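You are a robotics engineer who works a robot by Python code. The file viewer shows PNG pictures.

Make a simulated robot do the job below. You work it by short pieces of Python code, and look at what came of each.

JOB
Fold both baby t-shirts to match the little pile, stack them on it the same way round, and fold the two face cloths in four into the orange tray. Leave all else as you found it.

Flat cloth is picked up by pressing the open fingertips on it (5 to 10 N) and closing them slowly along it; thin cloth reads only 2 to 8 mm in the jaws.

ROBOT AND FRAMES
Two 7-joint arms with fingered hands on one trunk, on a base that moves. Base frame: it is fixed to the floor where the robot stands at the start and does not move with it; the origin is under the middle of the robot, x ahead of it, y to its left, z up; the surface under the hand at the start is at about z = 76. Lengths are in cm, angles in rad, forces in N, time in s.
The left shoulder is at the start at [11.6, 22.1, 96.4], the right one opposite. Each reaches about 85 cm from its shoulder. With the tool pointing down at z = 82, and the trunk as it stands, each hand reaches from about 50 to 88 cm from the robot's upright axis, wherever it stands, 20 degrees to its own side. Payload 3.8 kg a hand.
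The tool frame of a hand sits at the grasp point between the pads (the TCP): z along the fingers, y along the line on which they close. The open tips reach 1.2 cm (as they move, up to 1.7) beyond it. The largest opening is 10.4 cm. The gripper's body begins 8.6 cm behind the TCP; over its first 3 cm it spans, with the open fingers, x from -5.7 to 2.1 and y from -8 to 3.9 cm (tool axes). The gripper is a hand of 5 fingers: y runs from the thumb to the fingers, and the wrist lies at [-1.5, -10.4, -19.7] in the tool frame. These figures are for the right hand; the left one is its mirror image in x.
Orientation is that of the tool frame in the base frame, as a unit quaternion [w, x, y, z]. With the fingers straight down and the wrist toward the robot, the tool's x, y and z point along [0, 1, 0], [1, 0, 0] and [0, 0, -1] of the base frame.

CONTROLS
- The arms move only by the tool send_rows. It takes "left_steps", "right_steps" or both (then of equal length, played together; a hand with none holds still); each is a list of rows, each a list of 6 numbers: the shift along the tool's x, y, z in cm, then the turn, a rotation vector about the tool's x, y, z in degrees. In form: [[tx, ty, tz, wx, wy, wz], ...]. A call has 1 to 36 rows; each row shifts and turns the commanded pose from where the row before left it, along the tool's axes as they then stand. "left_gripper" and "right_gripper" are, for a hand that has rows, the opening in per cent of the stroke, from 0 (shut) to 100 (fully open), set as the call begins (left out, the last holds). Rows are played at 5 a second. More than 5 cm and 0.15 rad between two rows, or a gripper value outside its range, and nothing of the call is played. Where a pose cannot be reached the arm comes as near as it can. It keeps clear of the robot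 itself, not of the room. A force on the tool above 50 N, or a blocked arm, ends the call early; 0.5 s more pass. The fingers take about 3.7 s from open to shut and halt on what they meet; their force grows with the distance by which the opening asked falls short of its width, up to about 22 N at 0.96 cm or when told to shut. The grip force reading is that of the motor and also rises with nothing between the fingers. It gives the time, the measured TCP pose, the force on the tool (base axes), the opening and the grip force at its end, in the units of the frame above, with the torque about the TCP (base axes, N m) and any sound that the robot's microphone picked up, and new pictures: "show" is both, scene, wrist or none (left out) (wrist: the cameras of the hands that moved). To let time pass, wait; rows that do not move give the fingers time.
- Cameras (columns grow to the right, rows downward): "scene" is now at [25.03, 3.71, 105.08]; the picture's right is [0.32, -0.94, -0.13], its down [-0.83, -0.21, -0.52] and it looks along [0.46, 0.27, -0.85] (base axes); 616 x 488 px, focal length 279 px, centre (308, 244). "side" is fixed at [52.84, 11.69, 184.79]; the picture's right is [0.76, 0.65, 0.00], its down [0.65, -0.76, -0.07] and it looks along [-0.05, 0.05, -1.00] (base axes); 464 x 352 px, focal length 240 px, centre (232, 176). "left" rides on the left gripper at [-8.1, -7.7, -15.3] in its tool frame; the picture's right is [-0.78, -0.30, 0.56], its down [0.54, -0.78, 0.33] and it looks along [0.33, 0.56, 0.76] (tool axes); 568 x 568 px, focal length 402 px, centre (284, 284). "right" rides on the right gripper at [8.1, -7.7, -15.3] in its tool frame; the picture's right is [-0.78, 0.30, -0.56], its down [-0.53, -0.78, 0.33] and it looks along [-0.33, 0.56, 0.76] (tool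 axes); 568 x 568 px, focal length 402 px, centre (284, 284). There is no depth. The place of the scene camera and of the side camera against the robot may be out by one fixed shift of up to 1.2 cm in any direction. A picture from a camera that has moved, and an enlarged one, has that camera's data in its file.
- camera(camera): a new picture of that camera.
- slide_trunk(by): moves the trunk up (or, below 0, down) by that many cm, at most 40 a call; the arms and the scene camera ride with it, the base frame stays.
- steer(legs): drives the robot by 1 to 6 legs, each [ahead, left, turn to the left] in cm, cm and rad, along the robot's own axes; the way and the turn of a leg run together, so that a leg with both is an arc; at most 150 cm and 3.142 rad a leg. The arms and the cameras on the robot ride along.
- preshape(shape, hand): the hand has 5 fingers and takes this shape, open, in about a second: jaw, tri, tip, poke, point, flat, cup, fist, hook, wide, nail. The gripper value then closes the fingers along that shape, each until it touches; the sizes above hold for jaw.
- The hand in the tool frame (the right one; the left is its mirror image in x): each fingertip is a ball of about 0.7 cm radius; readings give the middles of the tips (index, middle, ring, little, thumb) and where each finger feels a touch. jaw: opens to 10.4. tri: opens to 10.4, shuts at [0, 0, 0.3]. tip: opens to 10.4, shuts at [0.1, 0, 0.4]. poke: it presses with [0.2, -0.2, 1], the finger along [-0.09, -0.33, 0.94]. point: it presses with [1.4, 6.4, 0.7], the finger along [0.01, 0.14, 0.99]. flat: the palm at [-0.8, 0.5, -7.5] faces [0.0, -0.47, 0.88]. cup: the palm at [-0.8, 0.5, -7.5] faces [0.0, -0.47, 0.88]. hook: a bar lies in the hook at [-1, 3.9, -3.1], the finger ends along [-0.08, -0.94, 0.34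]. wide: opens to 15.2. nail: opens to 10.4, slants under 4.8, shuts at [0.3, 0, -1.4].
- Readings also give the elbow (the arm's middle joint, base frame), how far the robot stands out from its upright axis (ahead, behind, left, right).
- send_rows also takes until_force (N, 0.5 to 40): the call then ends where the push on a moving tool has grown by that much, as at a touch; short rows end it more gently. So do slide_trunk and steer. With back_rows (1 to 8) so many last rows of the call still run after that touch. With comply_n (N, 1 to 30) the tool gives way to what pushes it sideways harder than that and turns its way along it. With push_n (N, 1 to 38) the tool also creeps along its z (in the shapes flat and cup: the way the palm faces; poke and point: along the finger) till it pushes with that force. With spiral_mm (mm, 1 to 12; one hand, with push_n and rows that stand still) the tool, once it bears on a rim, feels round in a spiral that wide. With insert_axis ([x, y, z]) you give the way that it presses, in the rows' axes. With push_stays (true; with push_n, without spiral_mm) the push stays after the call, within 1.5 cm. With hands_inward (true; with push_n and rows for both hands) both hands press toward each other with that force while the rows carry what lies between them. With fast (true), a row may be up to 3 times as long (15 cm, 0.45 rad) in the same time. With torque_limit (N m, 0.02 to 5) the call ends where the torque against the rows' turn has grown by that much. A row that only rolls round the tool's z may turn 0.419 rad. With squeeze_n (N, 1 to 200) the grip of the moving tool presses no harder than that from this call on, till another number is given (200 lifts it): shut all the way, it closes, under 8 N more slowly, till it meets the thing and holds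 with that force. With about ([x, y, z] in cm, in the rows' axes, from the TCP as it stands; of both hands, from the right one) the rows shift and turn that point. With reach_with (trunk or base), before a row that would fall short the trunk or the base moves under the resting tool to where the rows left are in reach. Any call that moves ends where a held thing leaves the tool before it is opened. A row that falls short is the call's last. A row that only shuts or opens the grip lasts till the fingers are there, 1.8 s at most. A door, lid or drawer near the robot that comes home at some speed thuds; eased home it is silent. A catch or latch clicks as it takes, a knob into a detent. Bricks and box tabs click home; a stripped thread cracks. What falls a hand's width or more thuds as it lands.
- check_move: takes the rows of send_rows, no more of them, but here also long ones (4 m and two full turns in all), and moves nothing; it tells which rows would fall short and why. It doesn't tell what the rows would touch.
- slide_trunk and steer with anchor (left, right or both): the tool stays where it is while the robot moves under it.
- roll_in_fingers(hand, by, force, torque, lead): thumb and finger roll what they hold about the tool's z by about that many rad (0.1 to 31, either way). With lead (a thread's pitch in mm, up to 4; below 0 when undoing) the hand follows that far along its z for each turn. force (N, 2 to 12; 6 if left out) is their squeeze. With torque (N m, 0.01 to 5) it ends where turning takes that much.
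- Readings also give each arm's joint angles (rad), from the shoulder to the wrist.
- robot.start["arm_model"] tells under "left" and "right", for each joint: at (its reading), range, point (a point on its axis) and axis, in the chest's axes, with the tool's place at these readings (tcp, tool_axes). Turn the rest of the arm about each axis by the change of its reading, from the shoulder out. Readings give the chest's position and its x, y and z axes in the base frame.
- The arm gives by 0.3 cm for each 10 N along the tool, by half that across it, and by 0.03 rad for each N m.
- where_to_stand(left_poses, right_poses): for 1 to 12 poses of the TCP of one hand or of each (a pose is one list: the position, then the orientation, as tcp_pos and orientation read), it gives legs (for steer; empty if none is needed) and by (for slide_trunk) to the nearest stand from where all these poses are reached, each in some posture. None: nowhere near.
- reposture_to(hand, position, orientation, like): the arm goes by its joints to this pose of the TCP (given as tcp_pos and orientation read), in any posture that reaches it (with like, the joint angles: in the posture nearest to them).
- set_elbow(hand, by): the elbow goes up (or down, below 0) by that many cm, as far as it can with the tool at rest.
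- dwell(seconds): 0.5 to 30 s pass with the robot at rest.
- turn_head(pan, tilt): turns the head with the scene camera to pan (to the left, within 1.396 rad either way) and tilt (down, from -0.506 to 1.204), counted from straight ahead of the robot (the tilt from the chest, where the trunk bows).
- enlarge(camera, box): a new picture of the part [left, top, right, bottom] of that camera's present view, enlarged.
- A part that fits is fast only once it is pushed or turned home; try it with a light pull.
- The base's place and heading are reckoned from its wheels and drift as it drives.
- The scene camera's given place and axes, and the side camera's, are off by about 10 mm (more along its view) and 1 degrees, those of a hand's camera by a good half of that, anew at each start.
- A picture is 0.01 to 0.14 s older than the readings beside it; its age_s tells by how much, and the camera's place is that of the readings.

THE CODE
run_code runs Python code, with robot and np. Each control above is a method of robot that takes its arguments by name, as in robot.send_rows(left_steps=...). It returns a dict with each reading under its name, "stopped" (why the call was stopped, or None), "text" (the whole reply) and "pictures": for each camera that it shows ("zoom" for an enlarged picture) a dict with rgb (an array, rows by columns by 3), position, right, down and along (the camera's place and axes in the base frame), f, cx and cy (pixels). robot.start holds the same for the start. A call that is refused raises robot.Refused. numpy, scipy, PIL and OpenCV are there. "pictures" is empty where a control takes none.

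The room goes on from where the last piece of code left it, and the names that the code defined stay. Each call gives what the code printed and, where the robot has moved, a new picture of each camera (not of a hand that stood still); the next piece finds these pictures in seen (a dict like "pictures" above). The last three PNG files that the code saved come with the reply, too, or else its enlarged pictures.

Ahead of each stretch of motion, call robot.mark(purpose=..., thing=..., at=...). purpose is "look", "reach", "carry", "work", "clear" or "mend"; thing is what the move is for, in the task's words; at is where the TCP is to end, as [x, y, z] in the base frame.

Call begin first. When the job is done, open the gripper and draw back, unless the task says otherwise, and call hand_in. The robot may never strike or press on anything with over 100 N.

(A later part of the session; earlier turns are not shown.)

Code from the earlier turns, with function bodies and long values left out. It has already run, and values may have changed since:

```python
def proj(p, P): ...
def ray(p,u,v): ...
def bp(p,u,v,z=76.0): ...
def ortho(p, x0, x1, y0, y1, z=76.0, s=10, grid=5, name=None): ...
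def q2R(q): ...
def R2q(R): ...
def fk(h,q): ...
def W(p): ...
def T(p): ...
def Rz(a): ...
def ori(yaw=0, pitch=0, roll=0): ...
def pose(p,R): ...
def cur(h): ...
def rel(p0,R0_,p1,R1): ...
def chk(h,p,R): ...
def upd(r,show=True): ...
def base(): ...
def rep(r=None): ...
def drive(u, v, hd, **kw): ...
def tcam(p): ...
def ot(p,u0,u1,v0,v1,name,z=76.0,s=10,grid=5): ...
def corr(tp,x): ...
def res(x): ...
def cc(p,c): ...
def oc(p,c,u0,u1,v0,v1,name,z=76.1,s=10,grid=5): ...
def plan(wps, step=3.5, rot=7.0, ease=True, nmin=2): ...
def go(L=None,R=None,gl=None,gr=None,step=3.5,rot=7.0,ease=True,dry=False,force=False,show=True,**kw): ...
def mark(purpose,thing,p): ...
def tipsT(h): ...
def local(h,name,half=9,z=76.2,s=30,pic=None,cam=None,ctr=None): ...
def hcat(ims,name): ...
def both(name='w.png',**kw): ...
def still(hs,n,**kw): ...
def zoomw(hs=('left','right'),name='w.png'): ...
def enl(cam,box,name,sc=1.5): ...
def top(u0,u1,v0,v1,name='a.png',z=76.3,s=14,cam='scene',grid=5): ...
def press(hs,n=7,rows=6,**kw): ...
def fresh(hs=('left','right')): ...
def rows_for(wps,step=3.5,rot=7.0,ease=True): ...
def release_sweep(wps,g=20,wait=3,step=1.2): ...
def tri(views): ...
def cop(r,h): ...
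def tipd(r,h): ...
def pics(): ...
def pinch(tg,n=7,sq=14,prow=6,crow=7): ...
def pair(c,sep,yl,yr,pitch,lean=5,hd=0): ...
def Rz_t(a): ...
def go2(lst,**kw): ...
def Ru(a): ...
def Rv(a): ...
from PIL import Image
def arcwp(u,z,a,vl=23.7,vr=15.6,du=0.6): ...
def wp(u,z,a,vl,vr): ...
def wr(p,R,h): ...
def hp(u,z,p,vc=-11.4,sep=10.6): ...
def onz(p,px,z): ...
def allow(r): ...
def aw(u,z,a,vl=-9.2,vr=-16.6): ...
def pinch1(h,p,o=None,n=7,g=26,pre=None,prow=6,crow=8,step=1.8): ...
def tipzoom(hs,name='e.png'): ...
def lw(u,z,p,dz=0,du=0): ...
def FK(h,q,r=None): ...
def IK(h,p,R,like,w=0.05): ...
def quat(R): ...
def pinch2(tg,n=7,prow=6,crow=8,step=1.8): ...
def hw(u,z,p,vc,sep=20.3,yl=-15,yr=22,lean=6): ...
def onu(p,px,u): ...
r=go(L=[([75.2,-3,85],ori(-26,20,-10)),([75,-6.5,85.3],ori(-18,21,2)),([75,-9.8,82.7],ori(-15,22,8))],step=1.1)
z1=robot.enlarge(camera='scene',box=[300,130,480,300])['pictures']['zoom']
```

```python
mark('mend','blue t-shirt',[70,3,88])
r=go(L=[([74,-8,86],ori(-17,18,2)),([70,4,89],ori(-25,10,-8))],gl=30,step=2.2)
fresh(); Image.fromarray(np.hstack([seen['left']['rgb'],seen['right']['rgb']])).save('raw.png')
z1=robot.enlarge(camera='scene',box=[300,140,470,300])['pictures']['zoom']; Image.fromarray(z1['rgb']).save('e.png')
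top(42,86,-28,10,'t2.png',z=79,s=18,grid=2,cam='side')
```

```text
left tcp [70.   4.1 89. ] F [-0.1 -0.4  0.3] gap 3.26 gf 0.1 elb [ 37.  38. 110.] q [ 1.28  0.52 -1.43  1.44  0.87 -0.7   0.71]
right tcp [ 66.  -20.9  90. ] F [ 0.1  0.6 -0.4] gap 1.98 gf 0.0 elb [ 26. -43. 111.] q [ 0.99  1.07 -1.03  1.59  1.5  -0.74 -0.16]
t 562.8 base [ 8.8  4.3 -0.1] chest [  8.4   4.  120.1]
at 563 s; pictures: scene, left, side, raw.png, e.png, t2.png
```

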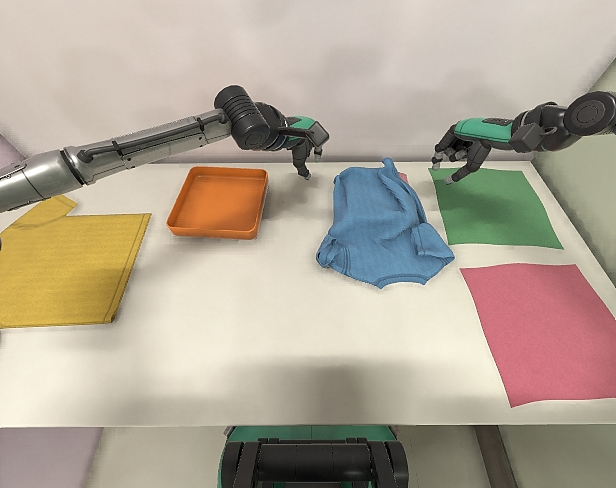

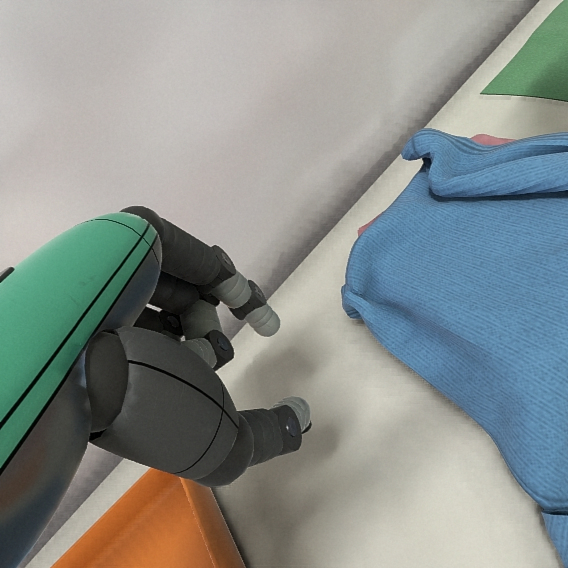

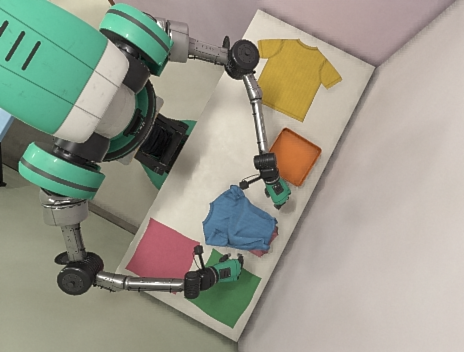

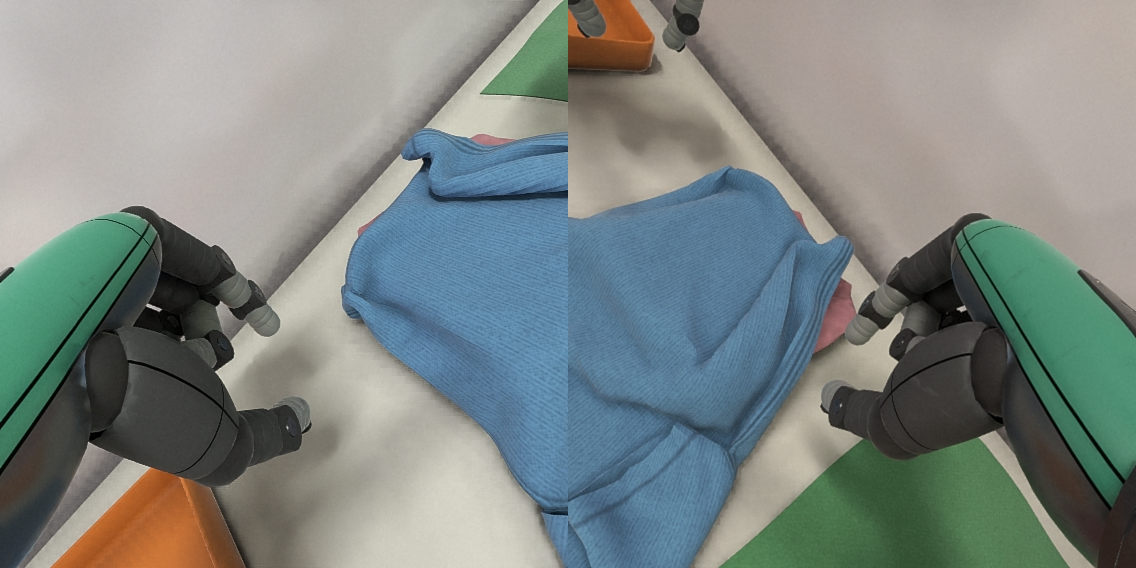

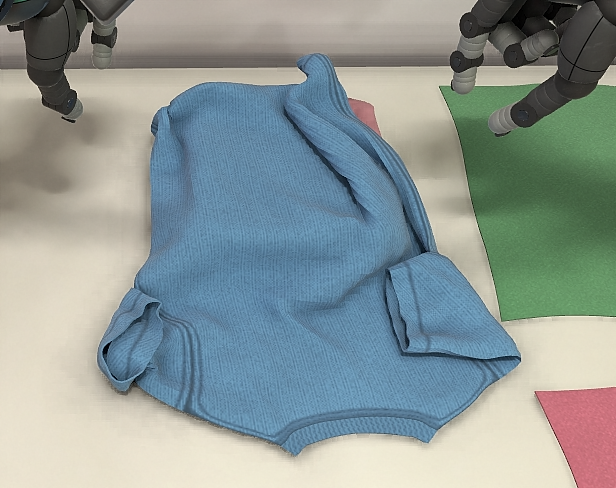

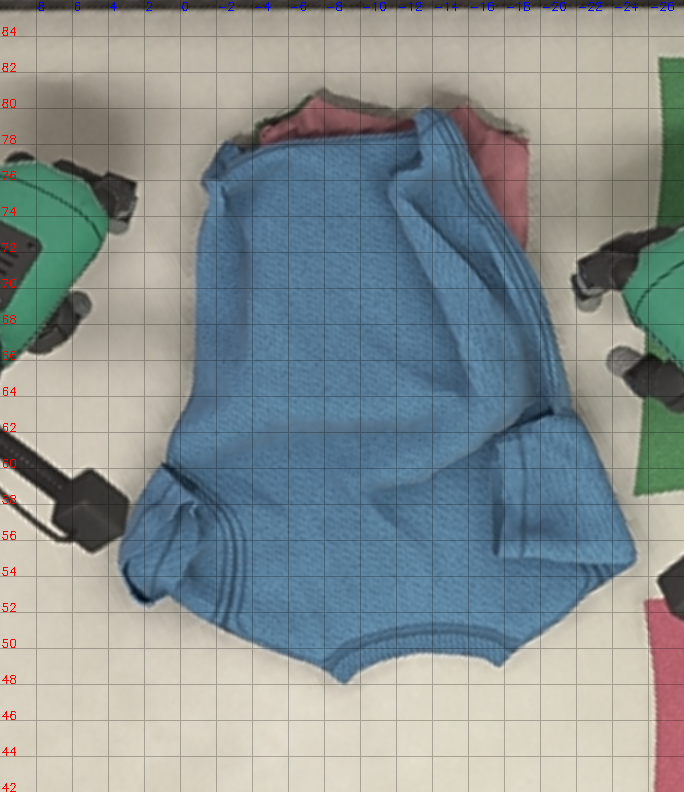

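```python
OL=ori(-10,1,-8)
r=pinch1('left',[73.2,-6.3,82.0],OL,pre=[([73.0,-5.6,85.5],OL)],g=30,n=7,step=1.8)
tipzoom(['left'])
```

```text
left pressed [73.2 -6.4 81.5] [1.0, -1.9, 9.1] 2.92 ['left : [0.349, -0.524]']
left shut d [1.38 6.37] gap 0.0 gf 21.9 [73.1 -6.5 81.4] 570.0
at 570 s; pictures: scene, left, side, e.png
```

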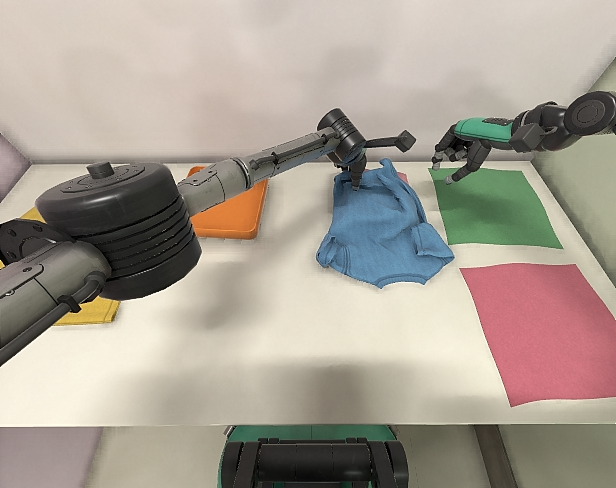

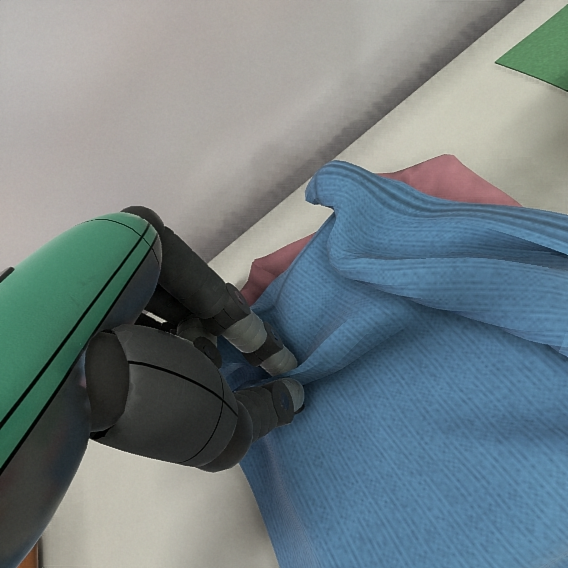

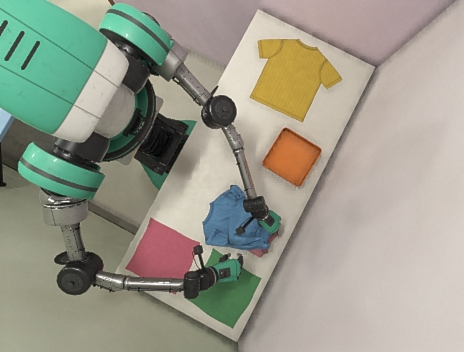

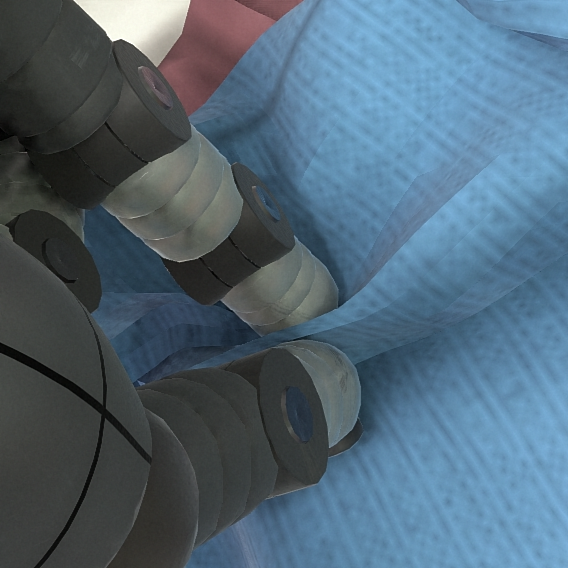

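```python
r=go(L=[([73.3,-7.3,83.8],ori(-11,5,-7)),([73.7,-9.8,84.3],ori(-12,9,-5)),([74,-11.0,82.8],ori(-12,12,-4))],step=0.9)
fresh(); Image.fromarray(np.hstack([seen['left']['rgb'],seen['right']['rgb']])).save('raw.png')
top(42,86,-28,10,'t2.png',z=79,s=18,grid=2,cam='side')
```

```text
left tcp [ 74.1 -10.9  82.4] F [-0.4 -0.2  1. ] gap 0.0 gf 22.5 elb [ 38.  17. 109.] q [ 1.24 -0.22 -1.52  0.6   0.5  -0.68  1.08]
right tcp [ 66. -21.  90.] F [ 0.   0.  -0.3] gap 1.98 gf 0.0 elb [ 26. -43. 111.] q [ 0.99  1.07 -1.03  1.59  1.5  -0.74 -0.15]
t 572.4 base [ 8.8  4.3 -0.1] chest [  8.4   3.9 120. ]
at 573 s; pictures: scene, left, side, raw.png, t2.png
```

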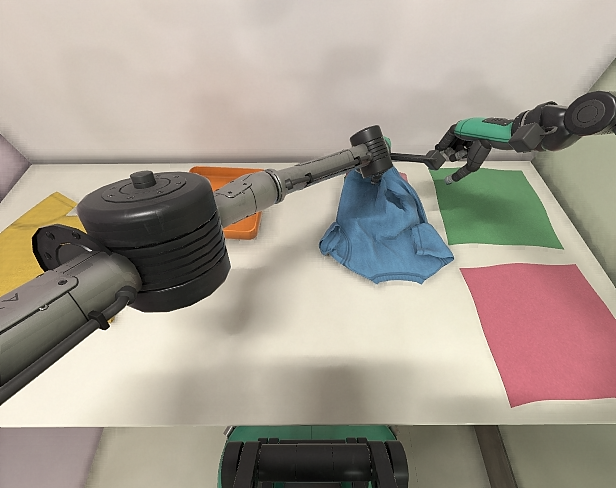

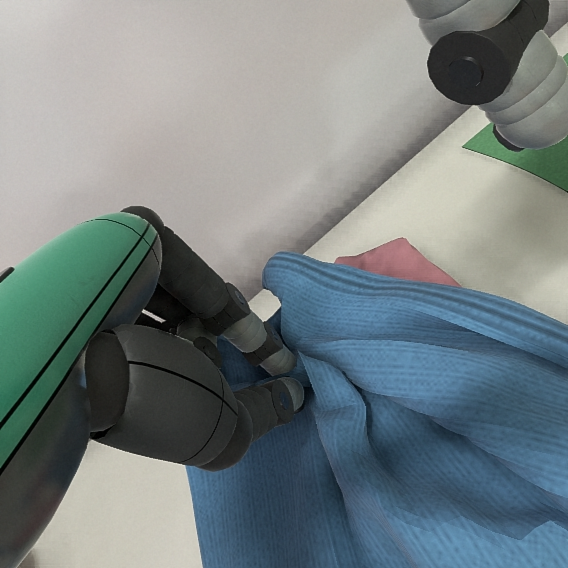

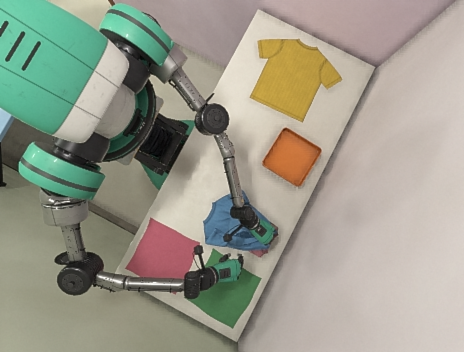

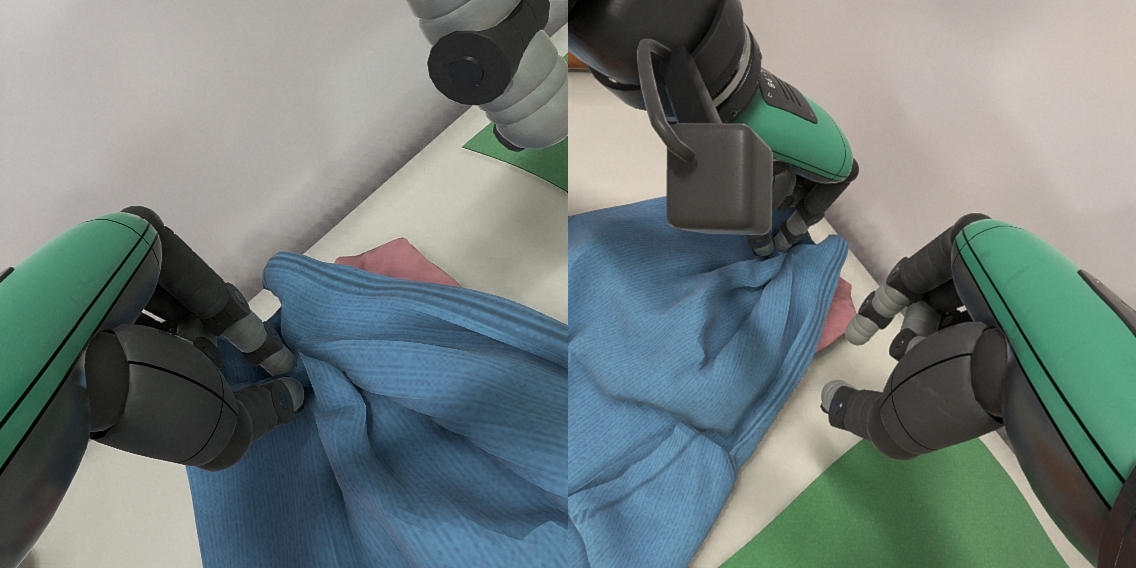

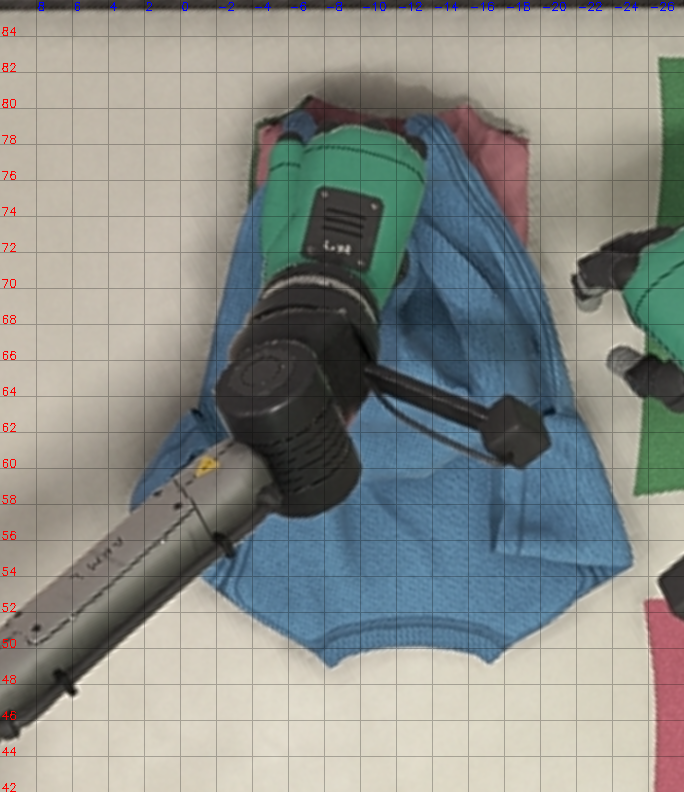

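```python
mark('reach','blue t-shirt',[57,1,82])
r=release_sweep({'left':[([73.8,-10.5,85],ori(-12,11,-4)),([68,-2,89],ori(-25,6,-6)),([60,6,89],ori(-35,2,-6))]},g=28,wait=4,step=2.2)
fresh(); Image.fromarray(np.hstack([seen['left']['rgb'],seen['right']['rgb']])).save('raw.png')
z1=robot.enlarge(camera='scene',box=[300,140,470,300])['pictures']['zoom']; Image.fromarray(z1['rgb']).save('e.png')
top(42,86,-28,10,'t2.png',z=79,s=18,grid=2,cam='side')
```

```text
left tcp [59.9  6.  89. ] F [ 0.2 -0.6  0.1] gap 2.92 gf 0.0 elb [ 35.  43. 111.] q [ 1.3   0.7  -1.47  1.78  0.99 -0.86  0.62]
right tcp [ 66. -21.  90.] F [ 0.3  0.2 -0.3] gap 1.98 gf 0.0 elb [ 26. -43. 111.] q [ 0.98  1.07 -1.03  1.59  1.5  -0.74 -0.16]
t 577.2 base [ 8.8  4.3 -0.1] chest [  8.4   3.9 120.1]
at 577 s; pictures: scene, left, side, raw.png, e.png, t2.png
```

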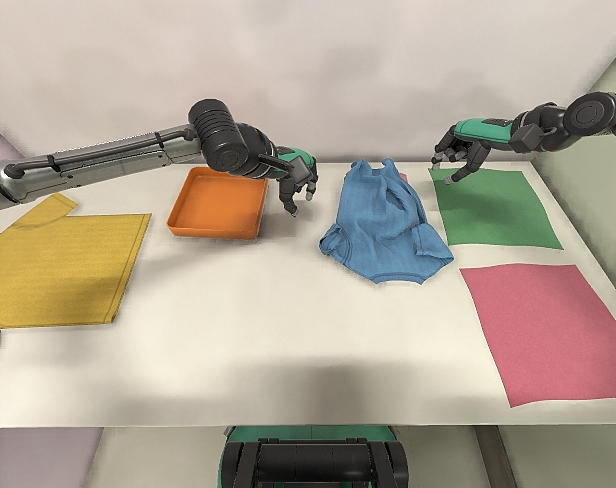

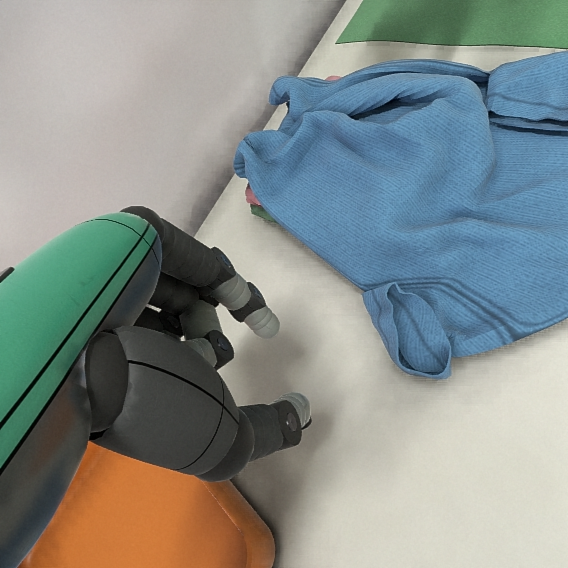

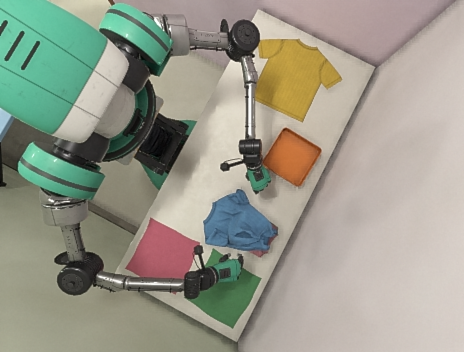

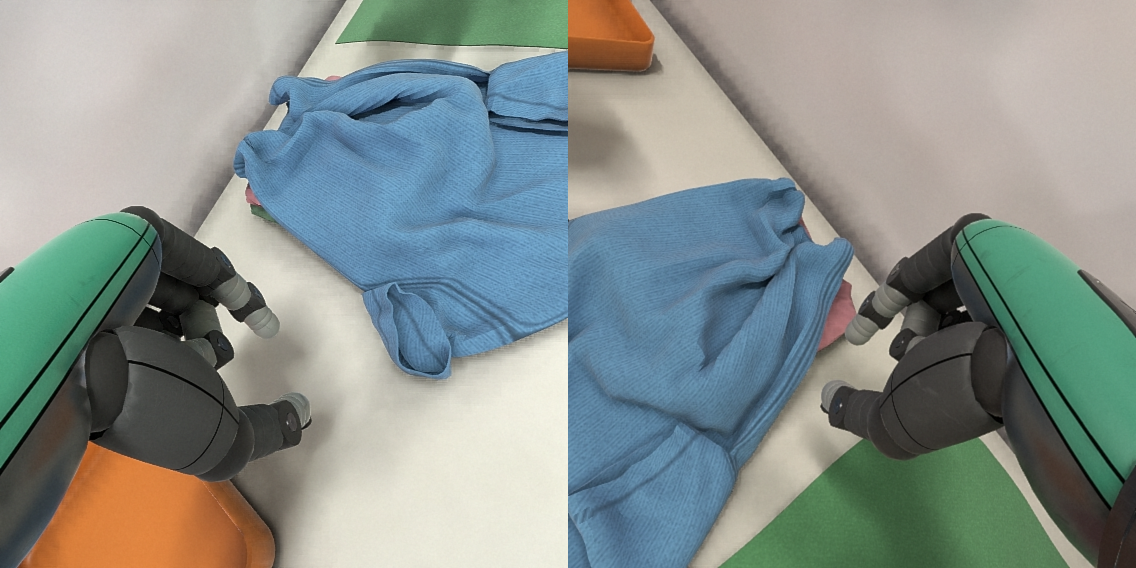

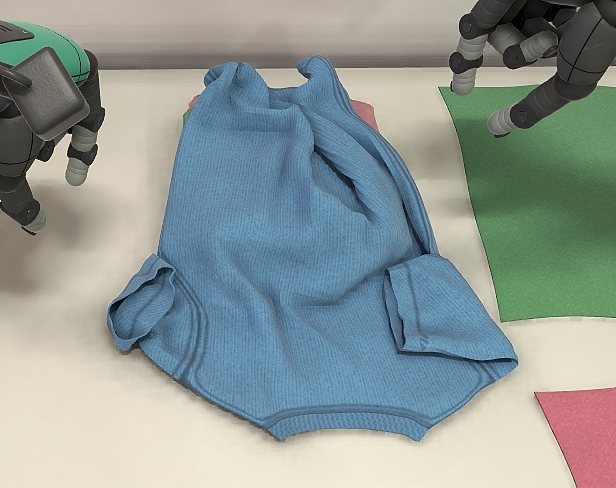

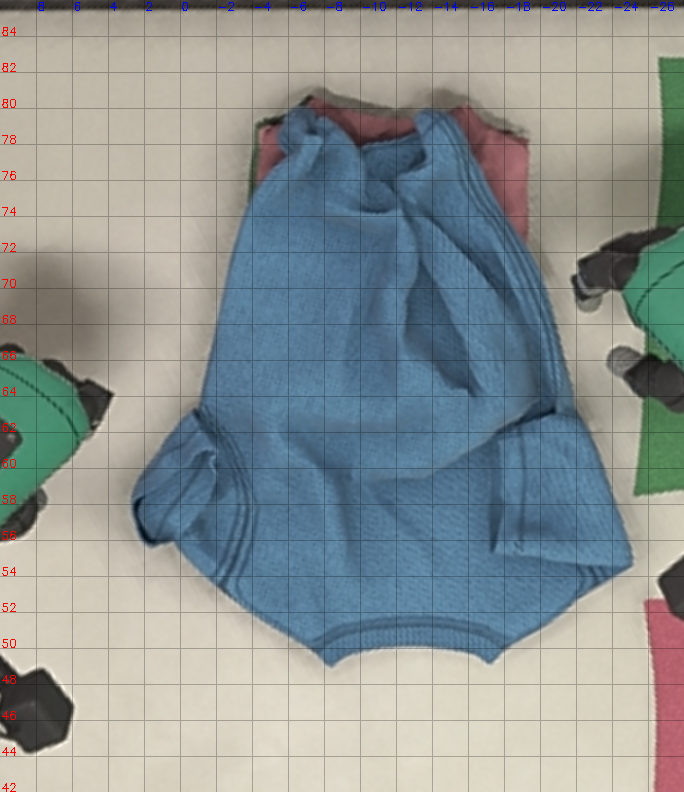

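```python
import cv2
from scipy.ndimage import uniform_filter, gaussian_filter, map_coordinates
def warp(p,U,V,z):
    P=np.stack([U.ravel(),V.ravel(),np.full(U.size,z)],1); uv=proj(p,P)
    g=p['rgb'].astype(np.float32).mean(2)
    return map_coordinates(g,[uv[:,1]-.5,uv[:,0]-.5],order=1,cval=np.nan).reshape(U.shape)
def heightmap(cams,u0,u1,v0,v1,z0=76,z1=88,res=0.1,win=17,name='h.png'):
    U,V=np.meshgrid(np.arange(u1,u0,-res),np.arange(v1,v0,-res),indexing='ij')
    zs=np.arange(z0,z1,0.2); S=[]
    for z in zs:
        ims=[]
        for p in cams:
            a=warp(p,U,V,z); a=np.nan_to_num(a,nan=0); a=gaussian_filter(a,1.5); a=a-gaussian_filter(a,12)
            ims.append(a/np.sqrt(uniform_filter(a*a,win)+1.0))
        s=0;n=0
        for i in range(len(ims)):
            for j in range(i): s=s+uniform_filter(ims[i]*ims[j],win); n+=1
        S.append(gaussian_filter(s/n,4))
    S=np.array(S); Hm=zs[S.argmax(0)]; C=S.max(0)
    img=cv2.applyColorMap(np.clip((Hm-z0)/(z1-z0)*255,0,255).astype(np.uint8),cv2.COLORMAP_TURBO)[:,:,::-1].copy(); img[C<0.2]=0
    Image.fromarray(img).resize((img.shape[1]*2,img.shape[0]*2)).save(name); return U,V,Hm,C
Lc=cc(seen['left'],'left'); Rc=cc(seen['right'],'right'); Sc=cc(z1,'scene')
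U,V,Hm,C=heightmap([Lc,Rc,Sc],46,82,-26,4)
for u in range(78,52,-2):
    i=int((82-u)/0.1); print(u,' '.join('%4.1f'%(Hm[i,int((4-v)/0.1)]-76) if C[i,int((4-v)/0.1)]>0.2 else '  . ' for v in range(-2,-23,-2)))
print('l tip',tri([(Lc,(243,140)),(Rc,(222,181)),(Sc,(232,65))]).round(1),'r tip',tri([(Lc,(274,84)),(Rc,(279,240)),(Sc,(305,60))]).round(1))
```

```text
78  5.0  5.4 11.0 10.4  0.2  5.6  9.8  9.4  5.6  1.8  1.8
76  6.6  6.6 11.4 11.4  7.0  6.8 11.6  5.6  5.6  2.4  3.6
74  8.2  8.2  6.8  6.6  7.0  7.2  7.4  6.0  7.0  3.4  3.6
72  9.8  0.0  4.2  5.6  6.2  7.2  7.0   .   5.6  4.4  7.6
70 11.6  2.0  0.8  6.0  3.6  6.4  6.4  6.6  5.8  4.8  4.6
68  2.6  3.4  3.0 10.0  5.8  6.6  6.0  6.2  5.6  4.0  3.4
66  1.6 10.2 10.0   .   5.2  0.6 11.4  6.2  4.6  4.0  2.8
64   .    .   2.8  5.0  5.0  6.8 11.6  5.8 11.0  3.4  1.6
62  1.0  0.2  2.2  6.6  5.6  2.6  0.0  2.8  2.2  2.2  1.8
60  2.8  0.0  2.2  1.0  3.0  2.8  0.2  8.6  1.8  3.0  7.6
58  5.6  0.0  7.0  0.0  0.6   .   0.6  1.0  1.4  1.4  1.0
56  0.6  0.0  0.0   .  10.4   .    .   0.0   .    .    . 
54  0.0   .   2.8 10.6  9.4  9.8 10.2  5.6  2.4   .   8.6
l tip [75.9 -7.2 84.7] r tip [ 77.3 -13.3  84.1]
at 577 s; pictures: h.png
```

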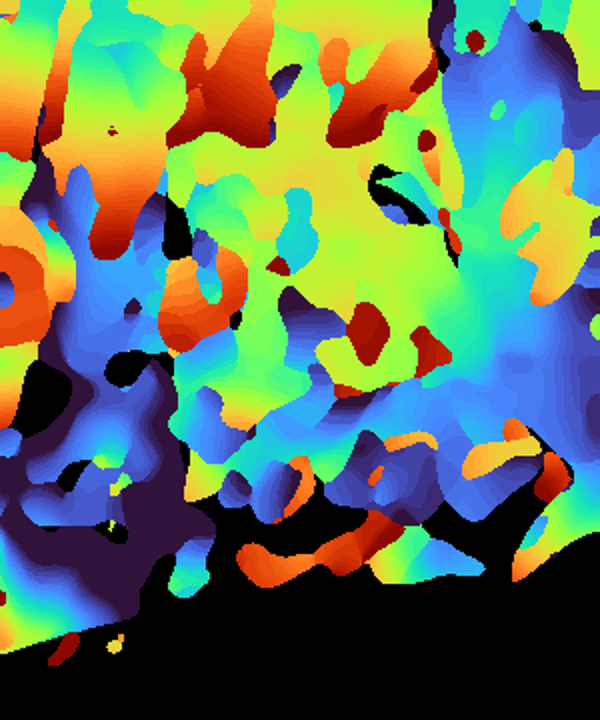

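```python
mark('reach','blue t-shirt',[57,-19.8,78])
OL=ori(-100,0,-4); OR=ori(8,0,6)
r=go(L=[([58,3,86.5],ori(-70,0,-4)),([57.6,0.6,84],OL)],R=[([60,-20.5,86],ori(16,3,7)),([57,-20,82.5],OR)],gl=48,gr=29,step=2.0)
if r:
    fresh(); both(z=78,half=8,s=32); print(allow(r)); print(tipsT('left').round(1)[[0,4]],tipsT('right').round(1)[[0,4]])
    Image.fromarray(np.hstack([seen['left']['rgb'],seen['right']['rgb']])).save('raw.png')
```

```text
left tcp [57.6  0.5 84.1] F [ 0.2 -0.5  0.3] gap 4.91 gf 0.1 elb [ 39.  33. 109.] q [ 1.26  0.33 -1.43  1.18  1.82 -1.12 -1.06]
right tcp [ 57.  -20.   82.5] F [ 0.3  0.1 -0.5] gap 2.77 gf 0.0 elb [ 22. -44. 110.] q [ 0.78  1.19 -1.1   1.96  0.78 -0.78  0.81]
t 579.9 base [ 8.8  4.3 -0.1] chest [  8.4   3.9 120. ]
['left : [0.698, -3.491]', 'right : [2.443, -3.316]']
[[56.9 -2.6 83.8]
 [58.1  3.8 83.8]] [[ 59.2 -19.7  82.1]
 [ 54.8 -20.3  82.2]]
at 580 s; pictures: scene, right, left, side, w.png, raw.png
```

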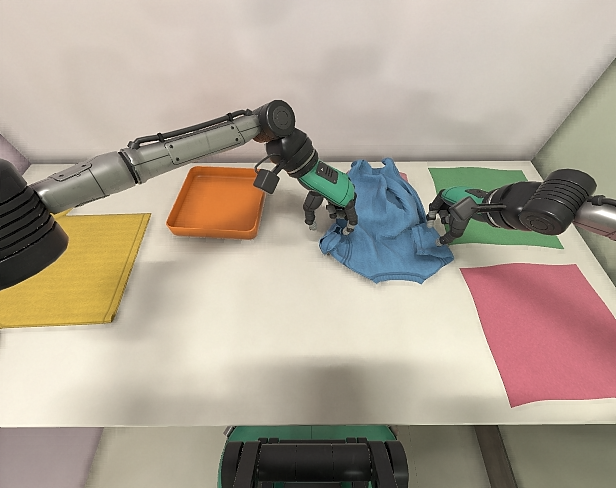

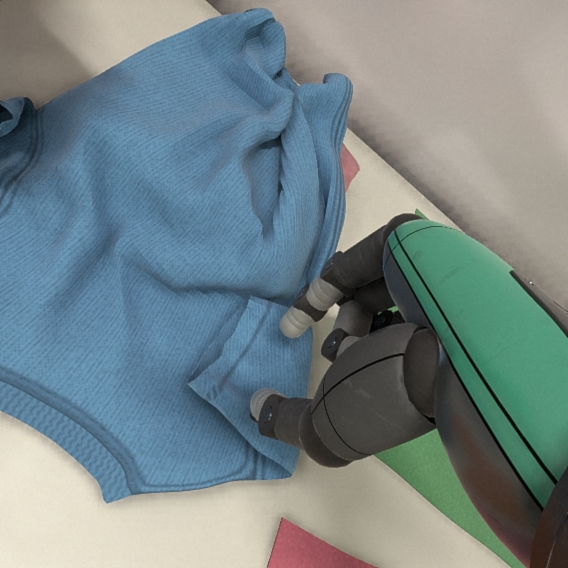

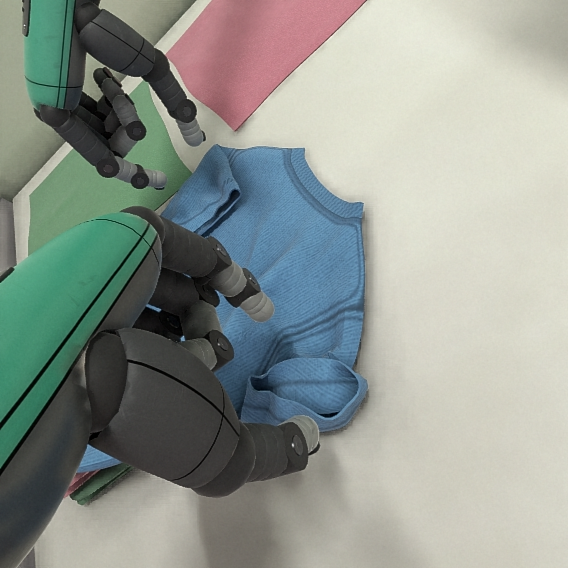

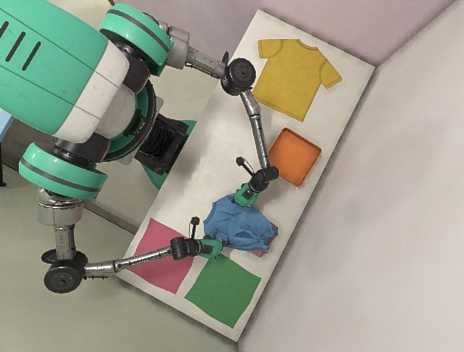

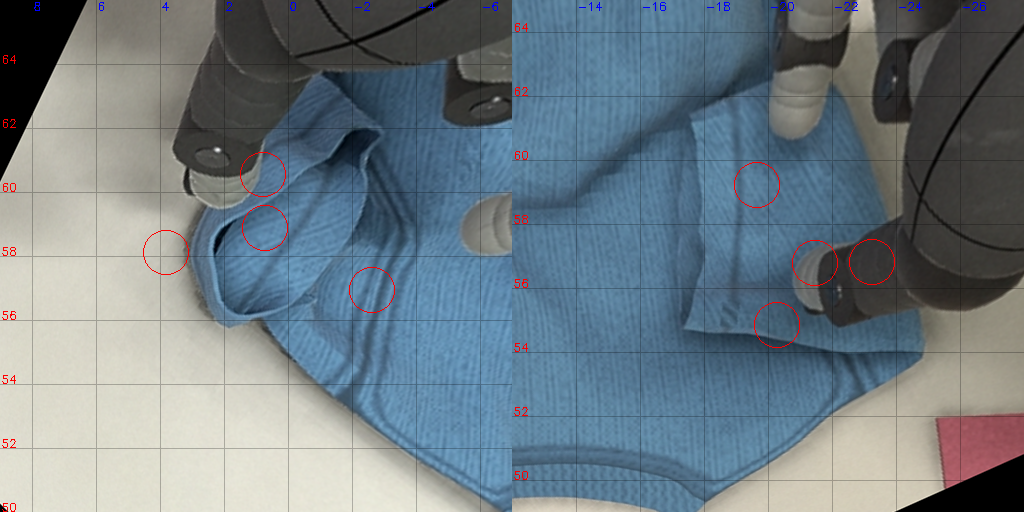

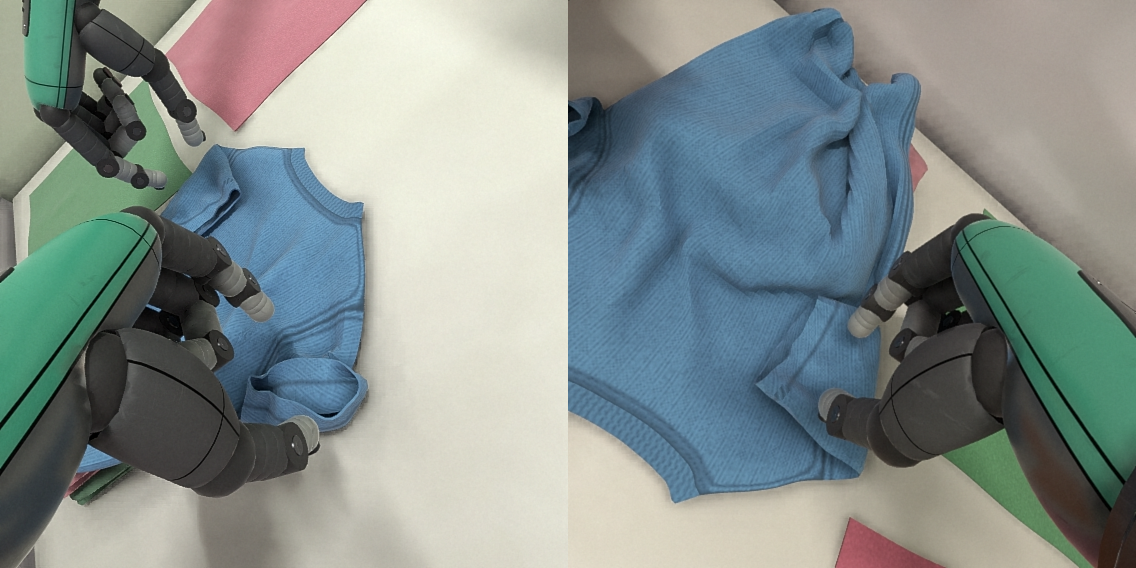

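```python
OL=ori(-110,0,-4); OR=ori(4,0,6)
r=go(L=[([58.7,1.7,82],OL),([58.7,1.7,78.5],OL)],R=[([57.7,-20.1,80.5],OR),([57.7,-20.1,78.4],OR)],gl=22,step=1.3,show=False)
print(allow(r),r['left_ft_force'],r['right_ft_force'])
r=still(['left'],5,left_gripper=0); print('left',tipd(r,'left'),r['left_grasp_force'])
r=press(['right'],7,6); print(cur('right')[0],cop(r,'right'))
r=still(['right'],8,push_n=7,right_gripper=0); print('right',tipd(r,'right'),r['right_grasp_force'])
tipzoom(['left','right'])
```

```text
['left : [0.349, -3.316]', 'right : [2.618, -0.349]'] [-0.1, -0.5, 0.3] [0.1, 0.0, -0.3]
left [1.1  6.17] 22.6
[ 57.74168481 -19.93608374  77.37      ] (np.float64(-0.5), np.float64(-0.9), np.float64(7.6))
right [1.49 6.25] 22.1
at 589 s; pictures: scene, right, left, side, e.png
```

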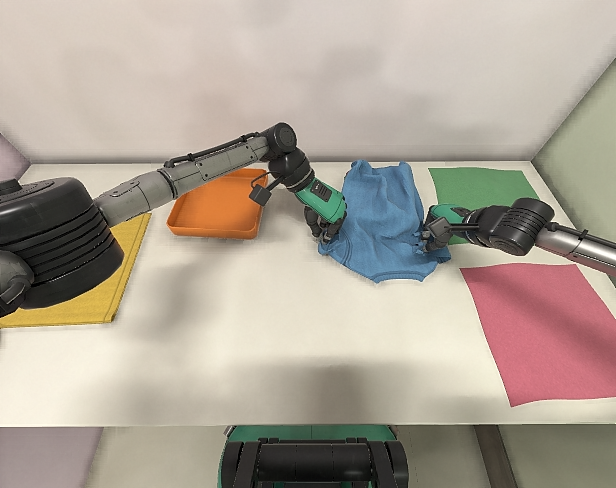

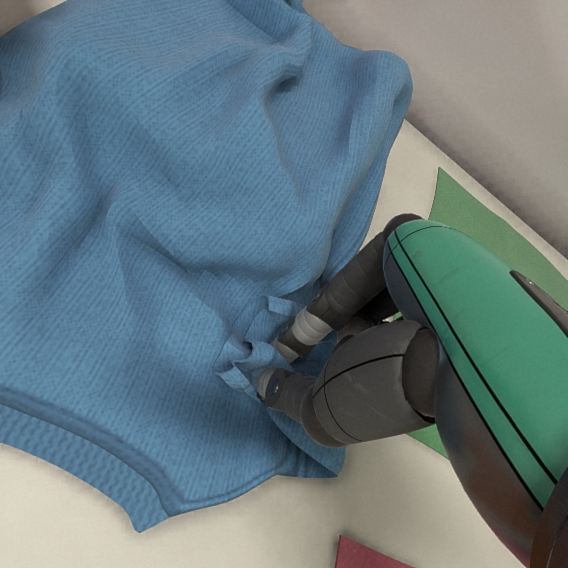

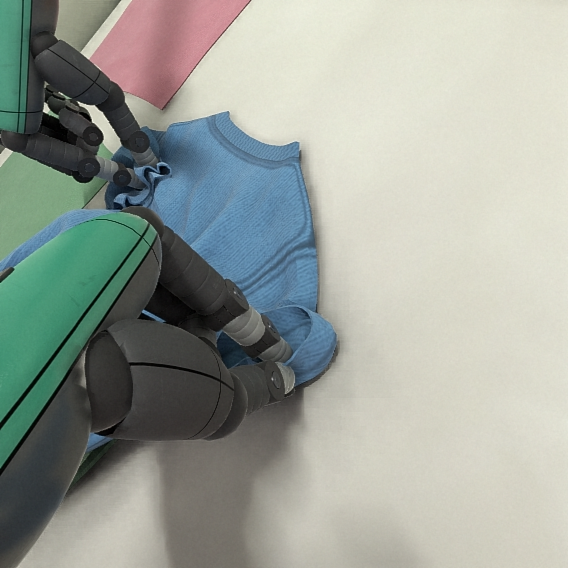

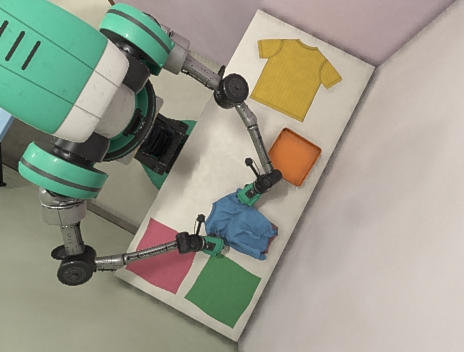

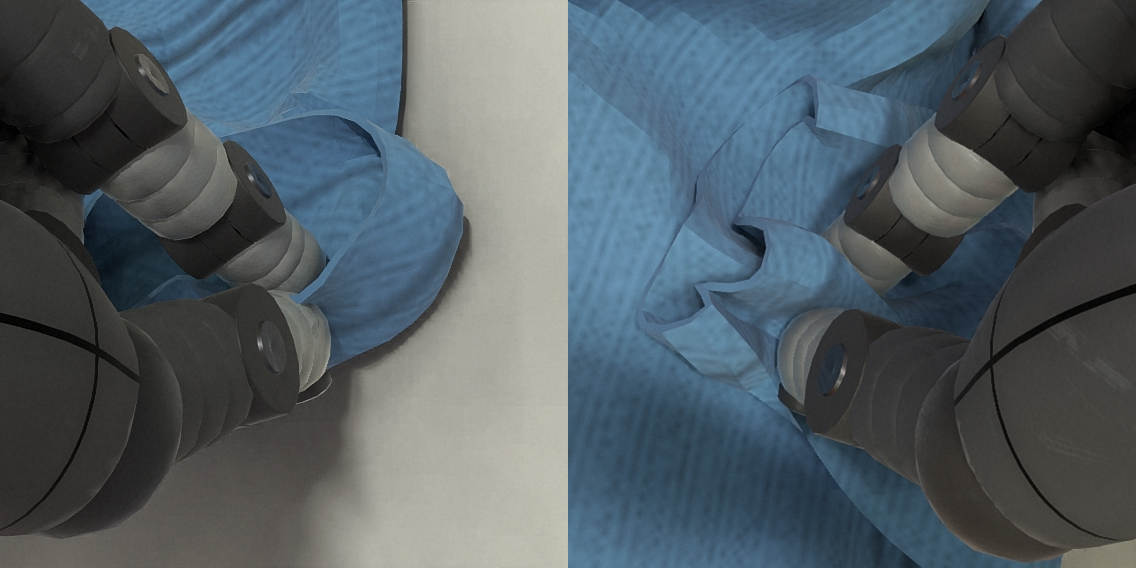

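```python
mark('mend','blue t-shirt',[36,-5,78.6])
r=go(L=[([58,3.5,81],ori(-100,6,-4)),([55.5,8.5,80.5],ori(-90,14,-4)),([52.5,11.7,78.8],ori(-80,20,-4))],R=[([57.3,-20.5,81],ori(6,3,12)),([55.3,-22.5,81.3],ori(8,6,22)),([52.5,-23.5,79],ori(10,8,28))],step=1.2)
fresh(); Image.fromarray(np.hstack([seen['left']['rgb'],seen['right']['rgb']])).save('raw.png')
top(36,84,-32,20,'t2.png',z=77,s=15,grid=2,cam='side')
```

```text
left tcp [52.6 11.6 78.9] F [-0.1 -5.6  0.6] gap 0.0 gf 22.0 elb [ 27.  46. 105.] q [ 0.83  0.86 -1.22  1.58  2.07 -0.74 -1.3 ]
right tcp [ 52.5 -23.4  78.7] F [ 0.4  5.3 -0.5] gap 0.0 gf 21.3 elb [ 17. -46. 112.] q [ 0.44  1.37 -1.01  1.8   2.17 -0.18 -0.46]
t 592.5 base [ 8.8  4.3 -0.1] chest [  8.4   3.9 120.1]
at 593 s; pictures: scene, right, left, side, raw.png, t2.png
```

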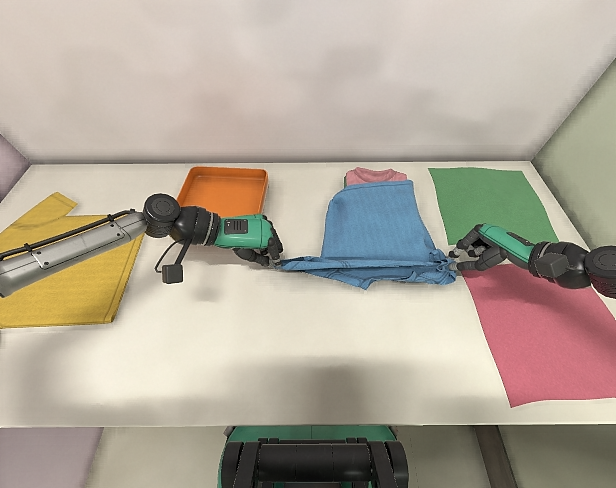

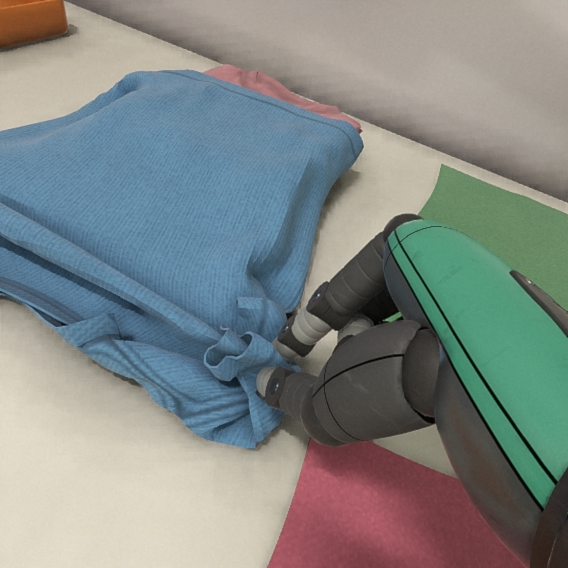

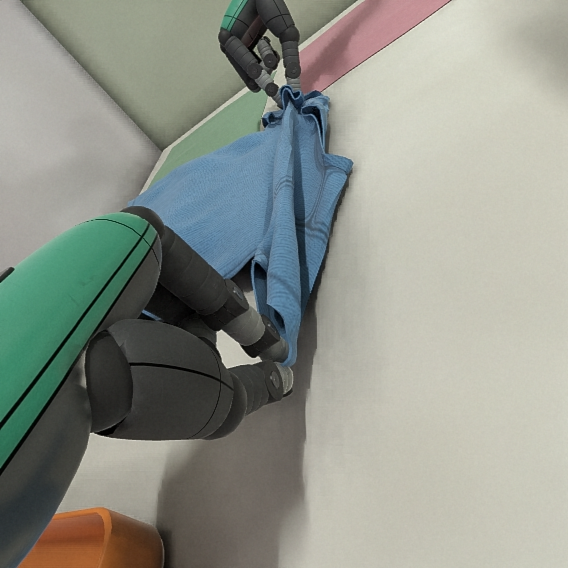

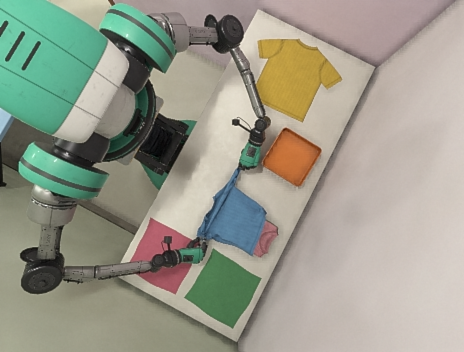

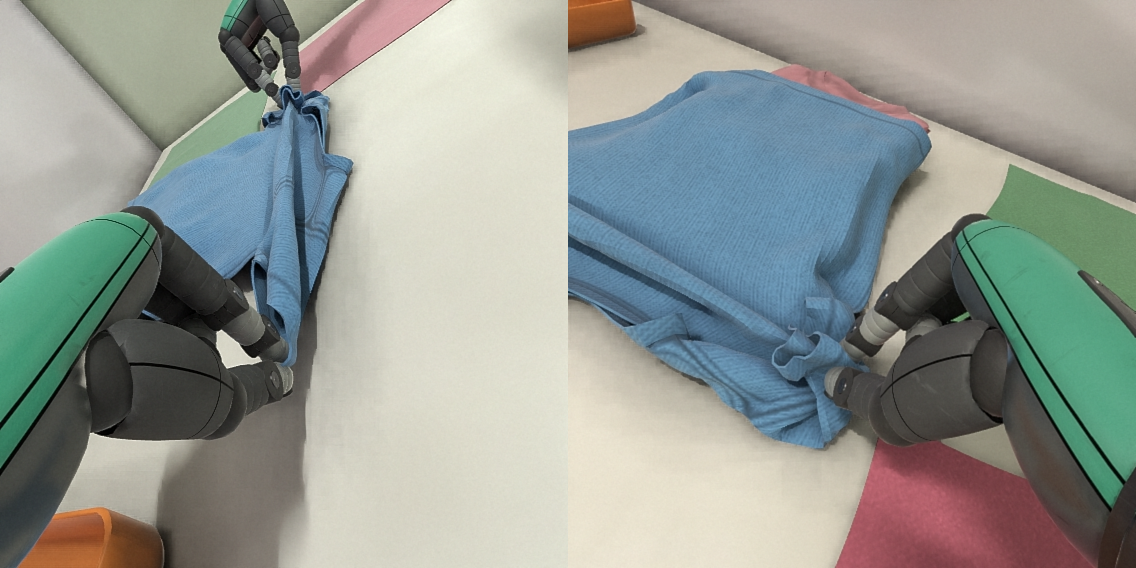

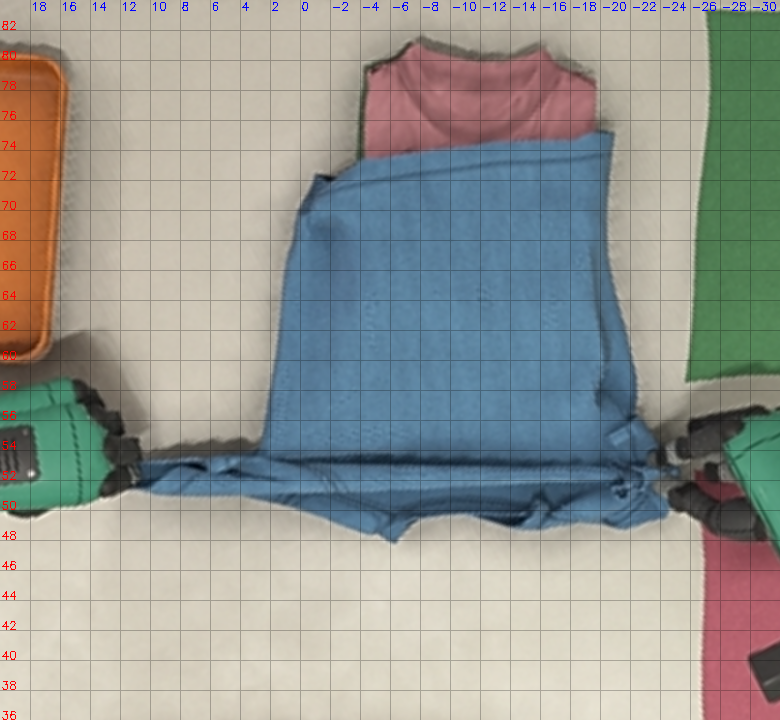

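```python
r=go(L=[([52,8.5,78.8],ori(-80,15,-4)),([49,9,78.8],ori(-75,12,-4))],R=[([52,-21.5,78.8],ori(10,8,15)),([49,-19.5,78.8],ori(12,10,10))],step=1.2)
top(36,84,-32,20,'t2.png',z=77,s=15,grid=2,cam='side')
z1=robot.enlarge(camera='scene',box=[270,160,480,330])['pictures']['zoom']; Image.fromarray(z1['rgb']).save('e.png')
```

```text
left tcp [49.   9.1 78.7] F [ 0.1 -0.4  0.4] gap 0.0 gf 21.7 elb [ 28.  47. 107.] q [ 0.97  0.91 -1.44  1.81  1.7  -0.55 -0.78]
right tcp [ 48.9 -19.6  78.8] F [ 0.   0.1 -0.4] gap 0.0 gf 22.4 elb [ 14. -46. 110.] q [-0.05  1.3  -0.55  2.14  0.3  -0.45  1.07]
t 595.2 base [ 8.8  4.3 -0.1] chest [  8.4   3.9 120. ]
at 595 s; pictures: scene, right, left, side, t2.png, e.png
```

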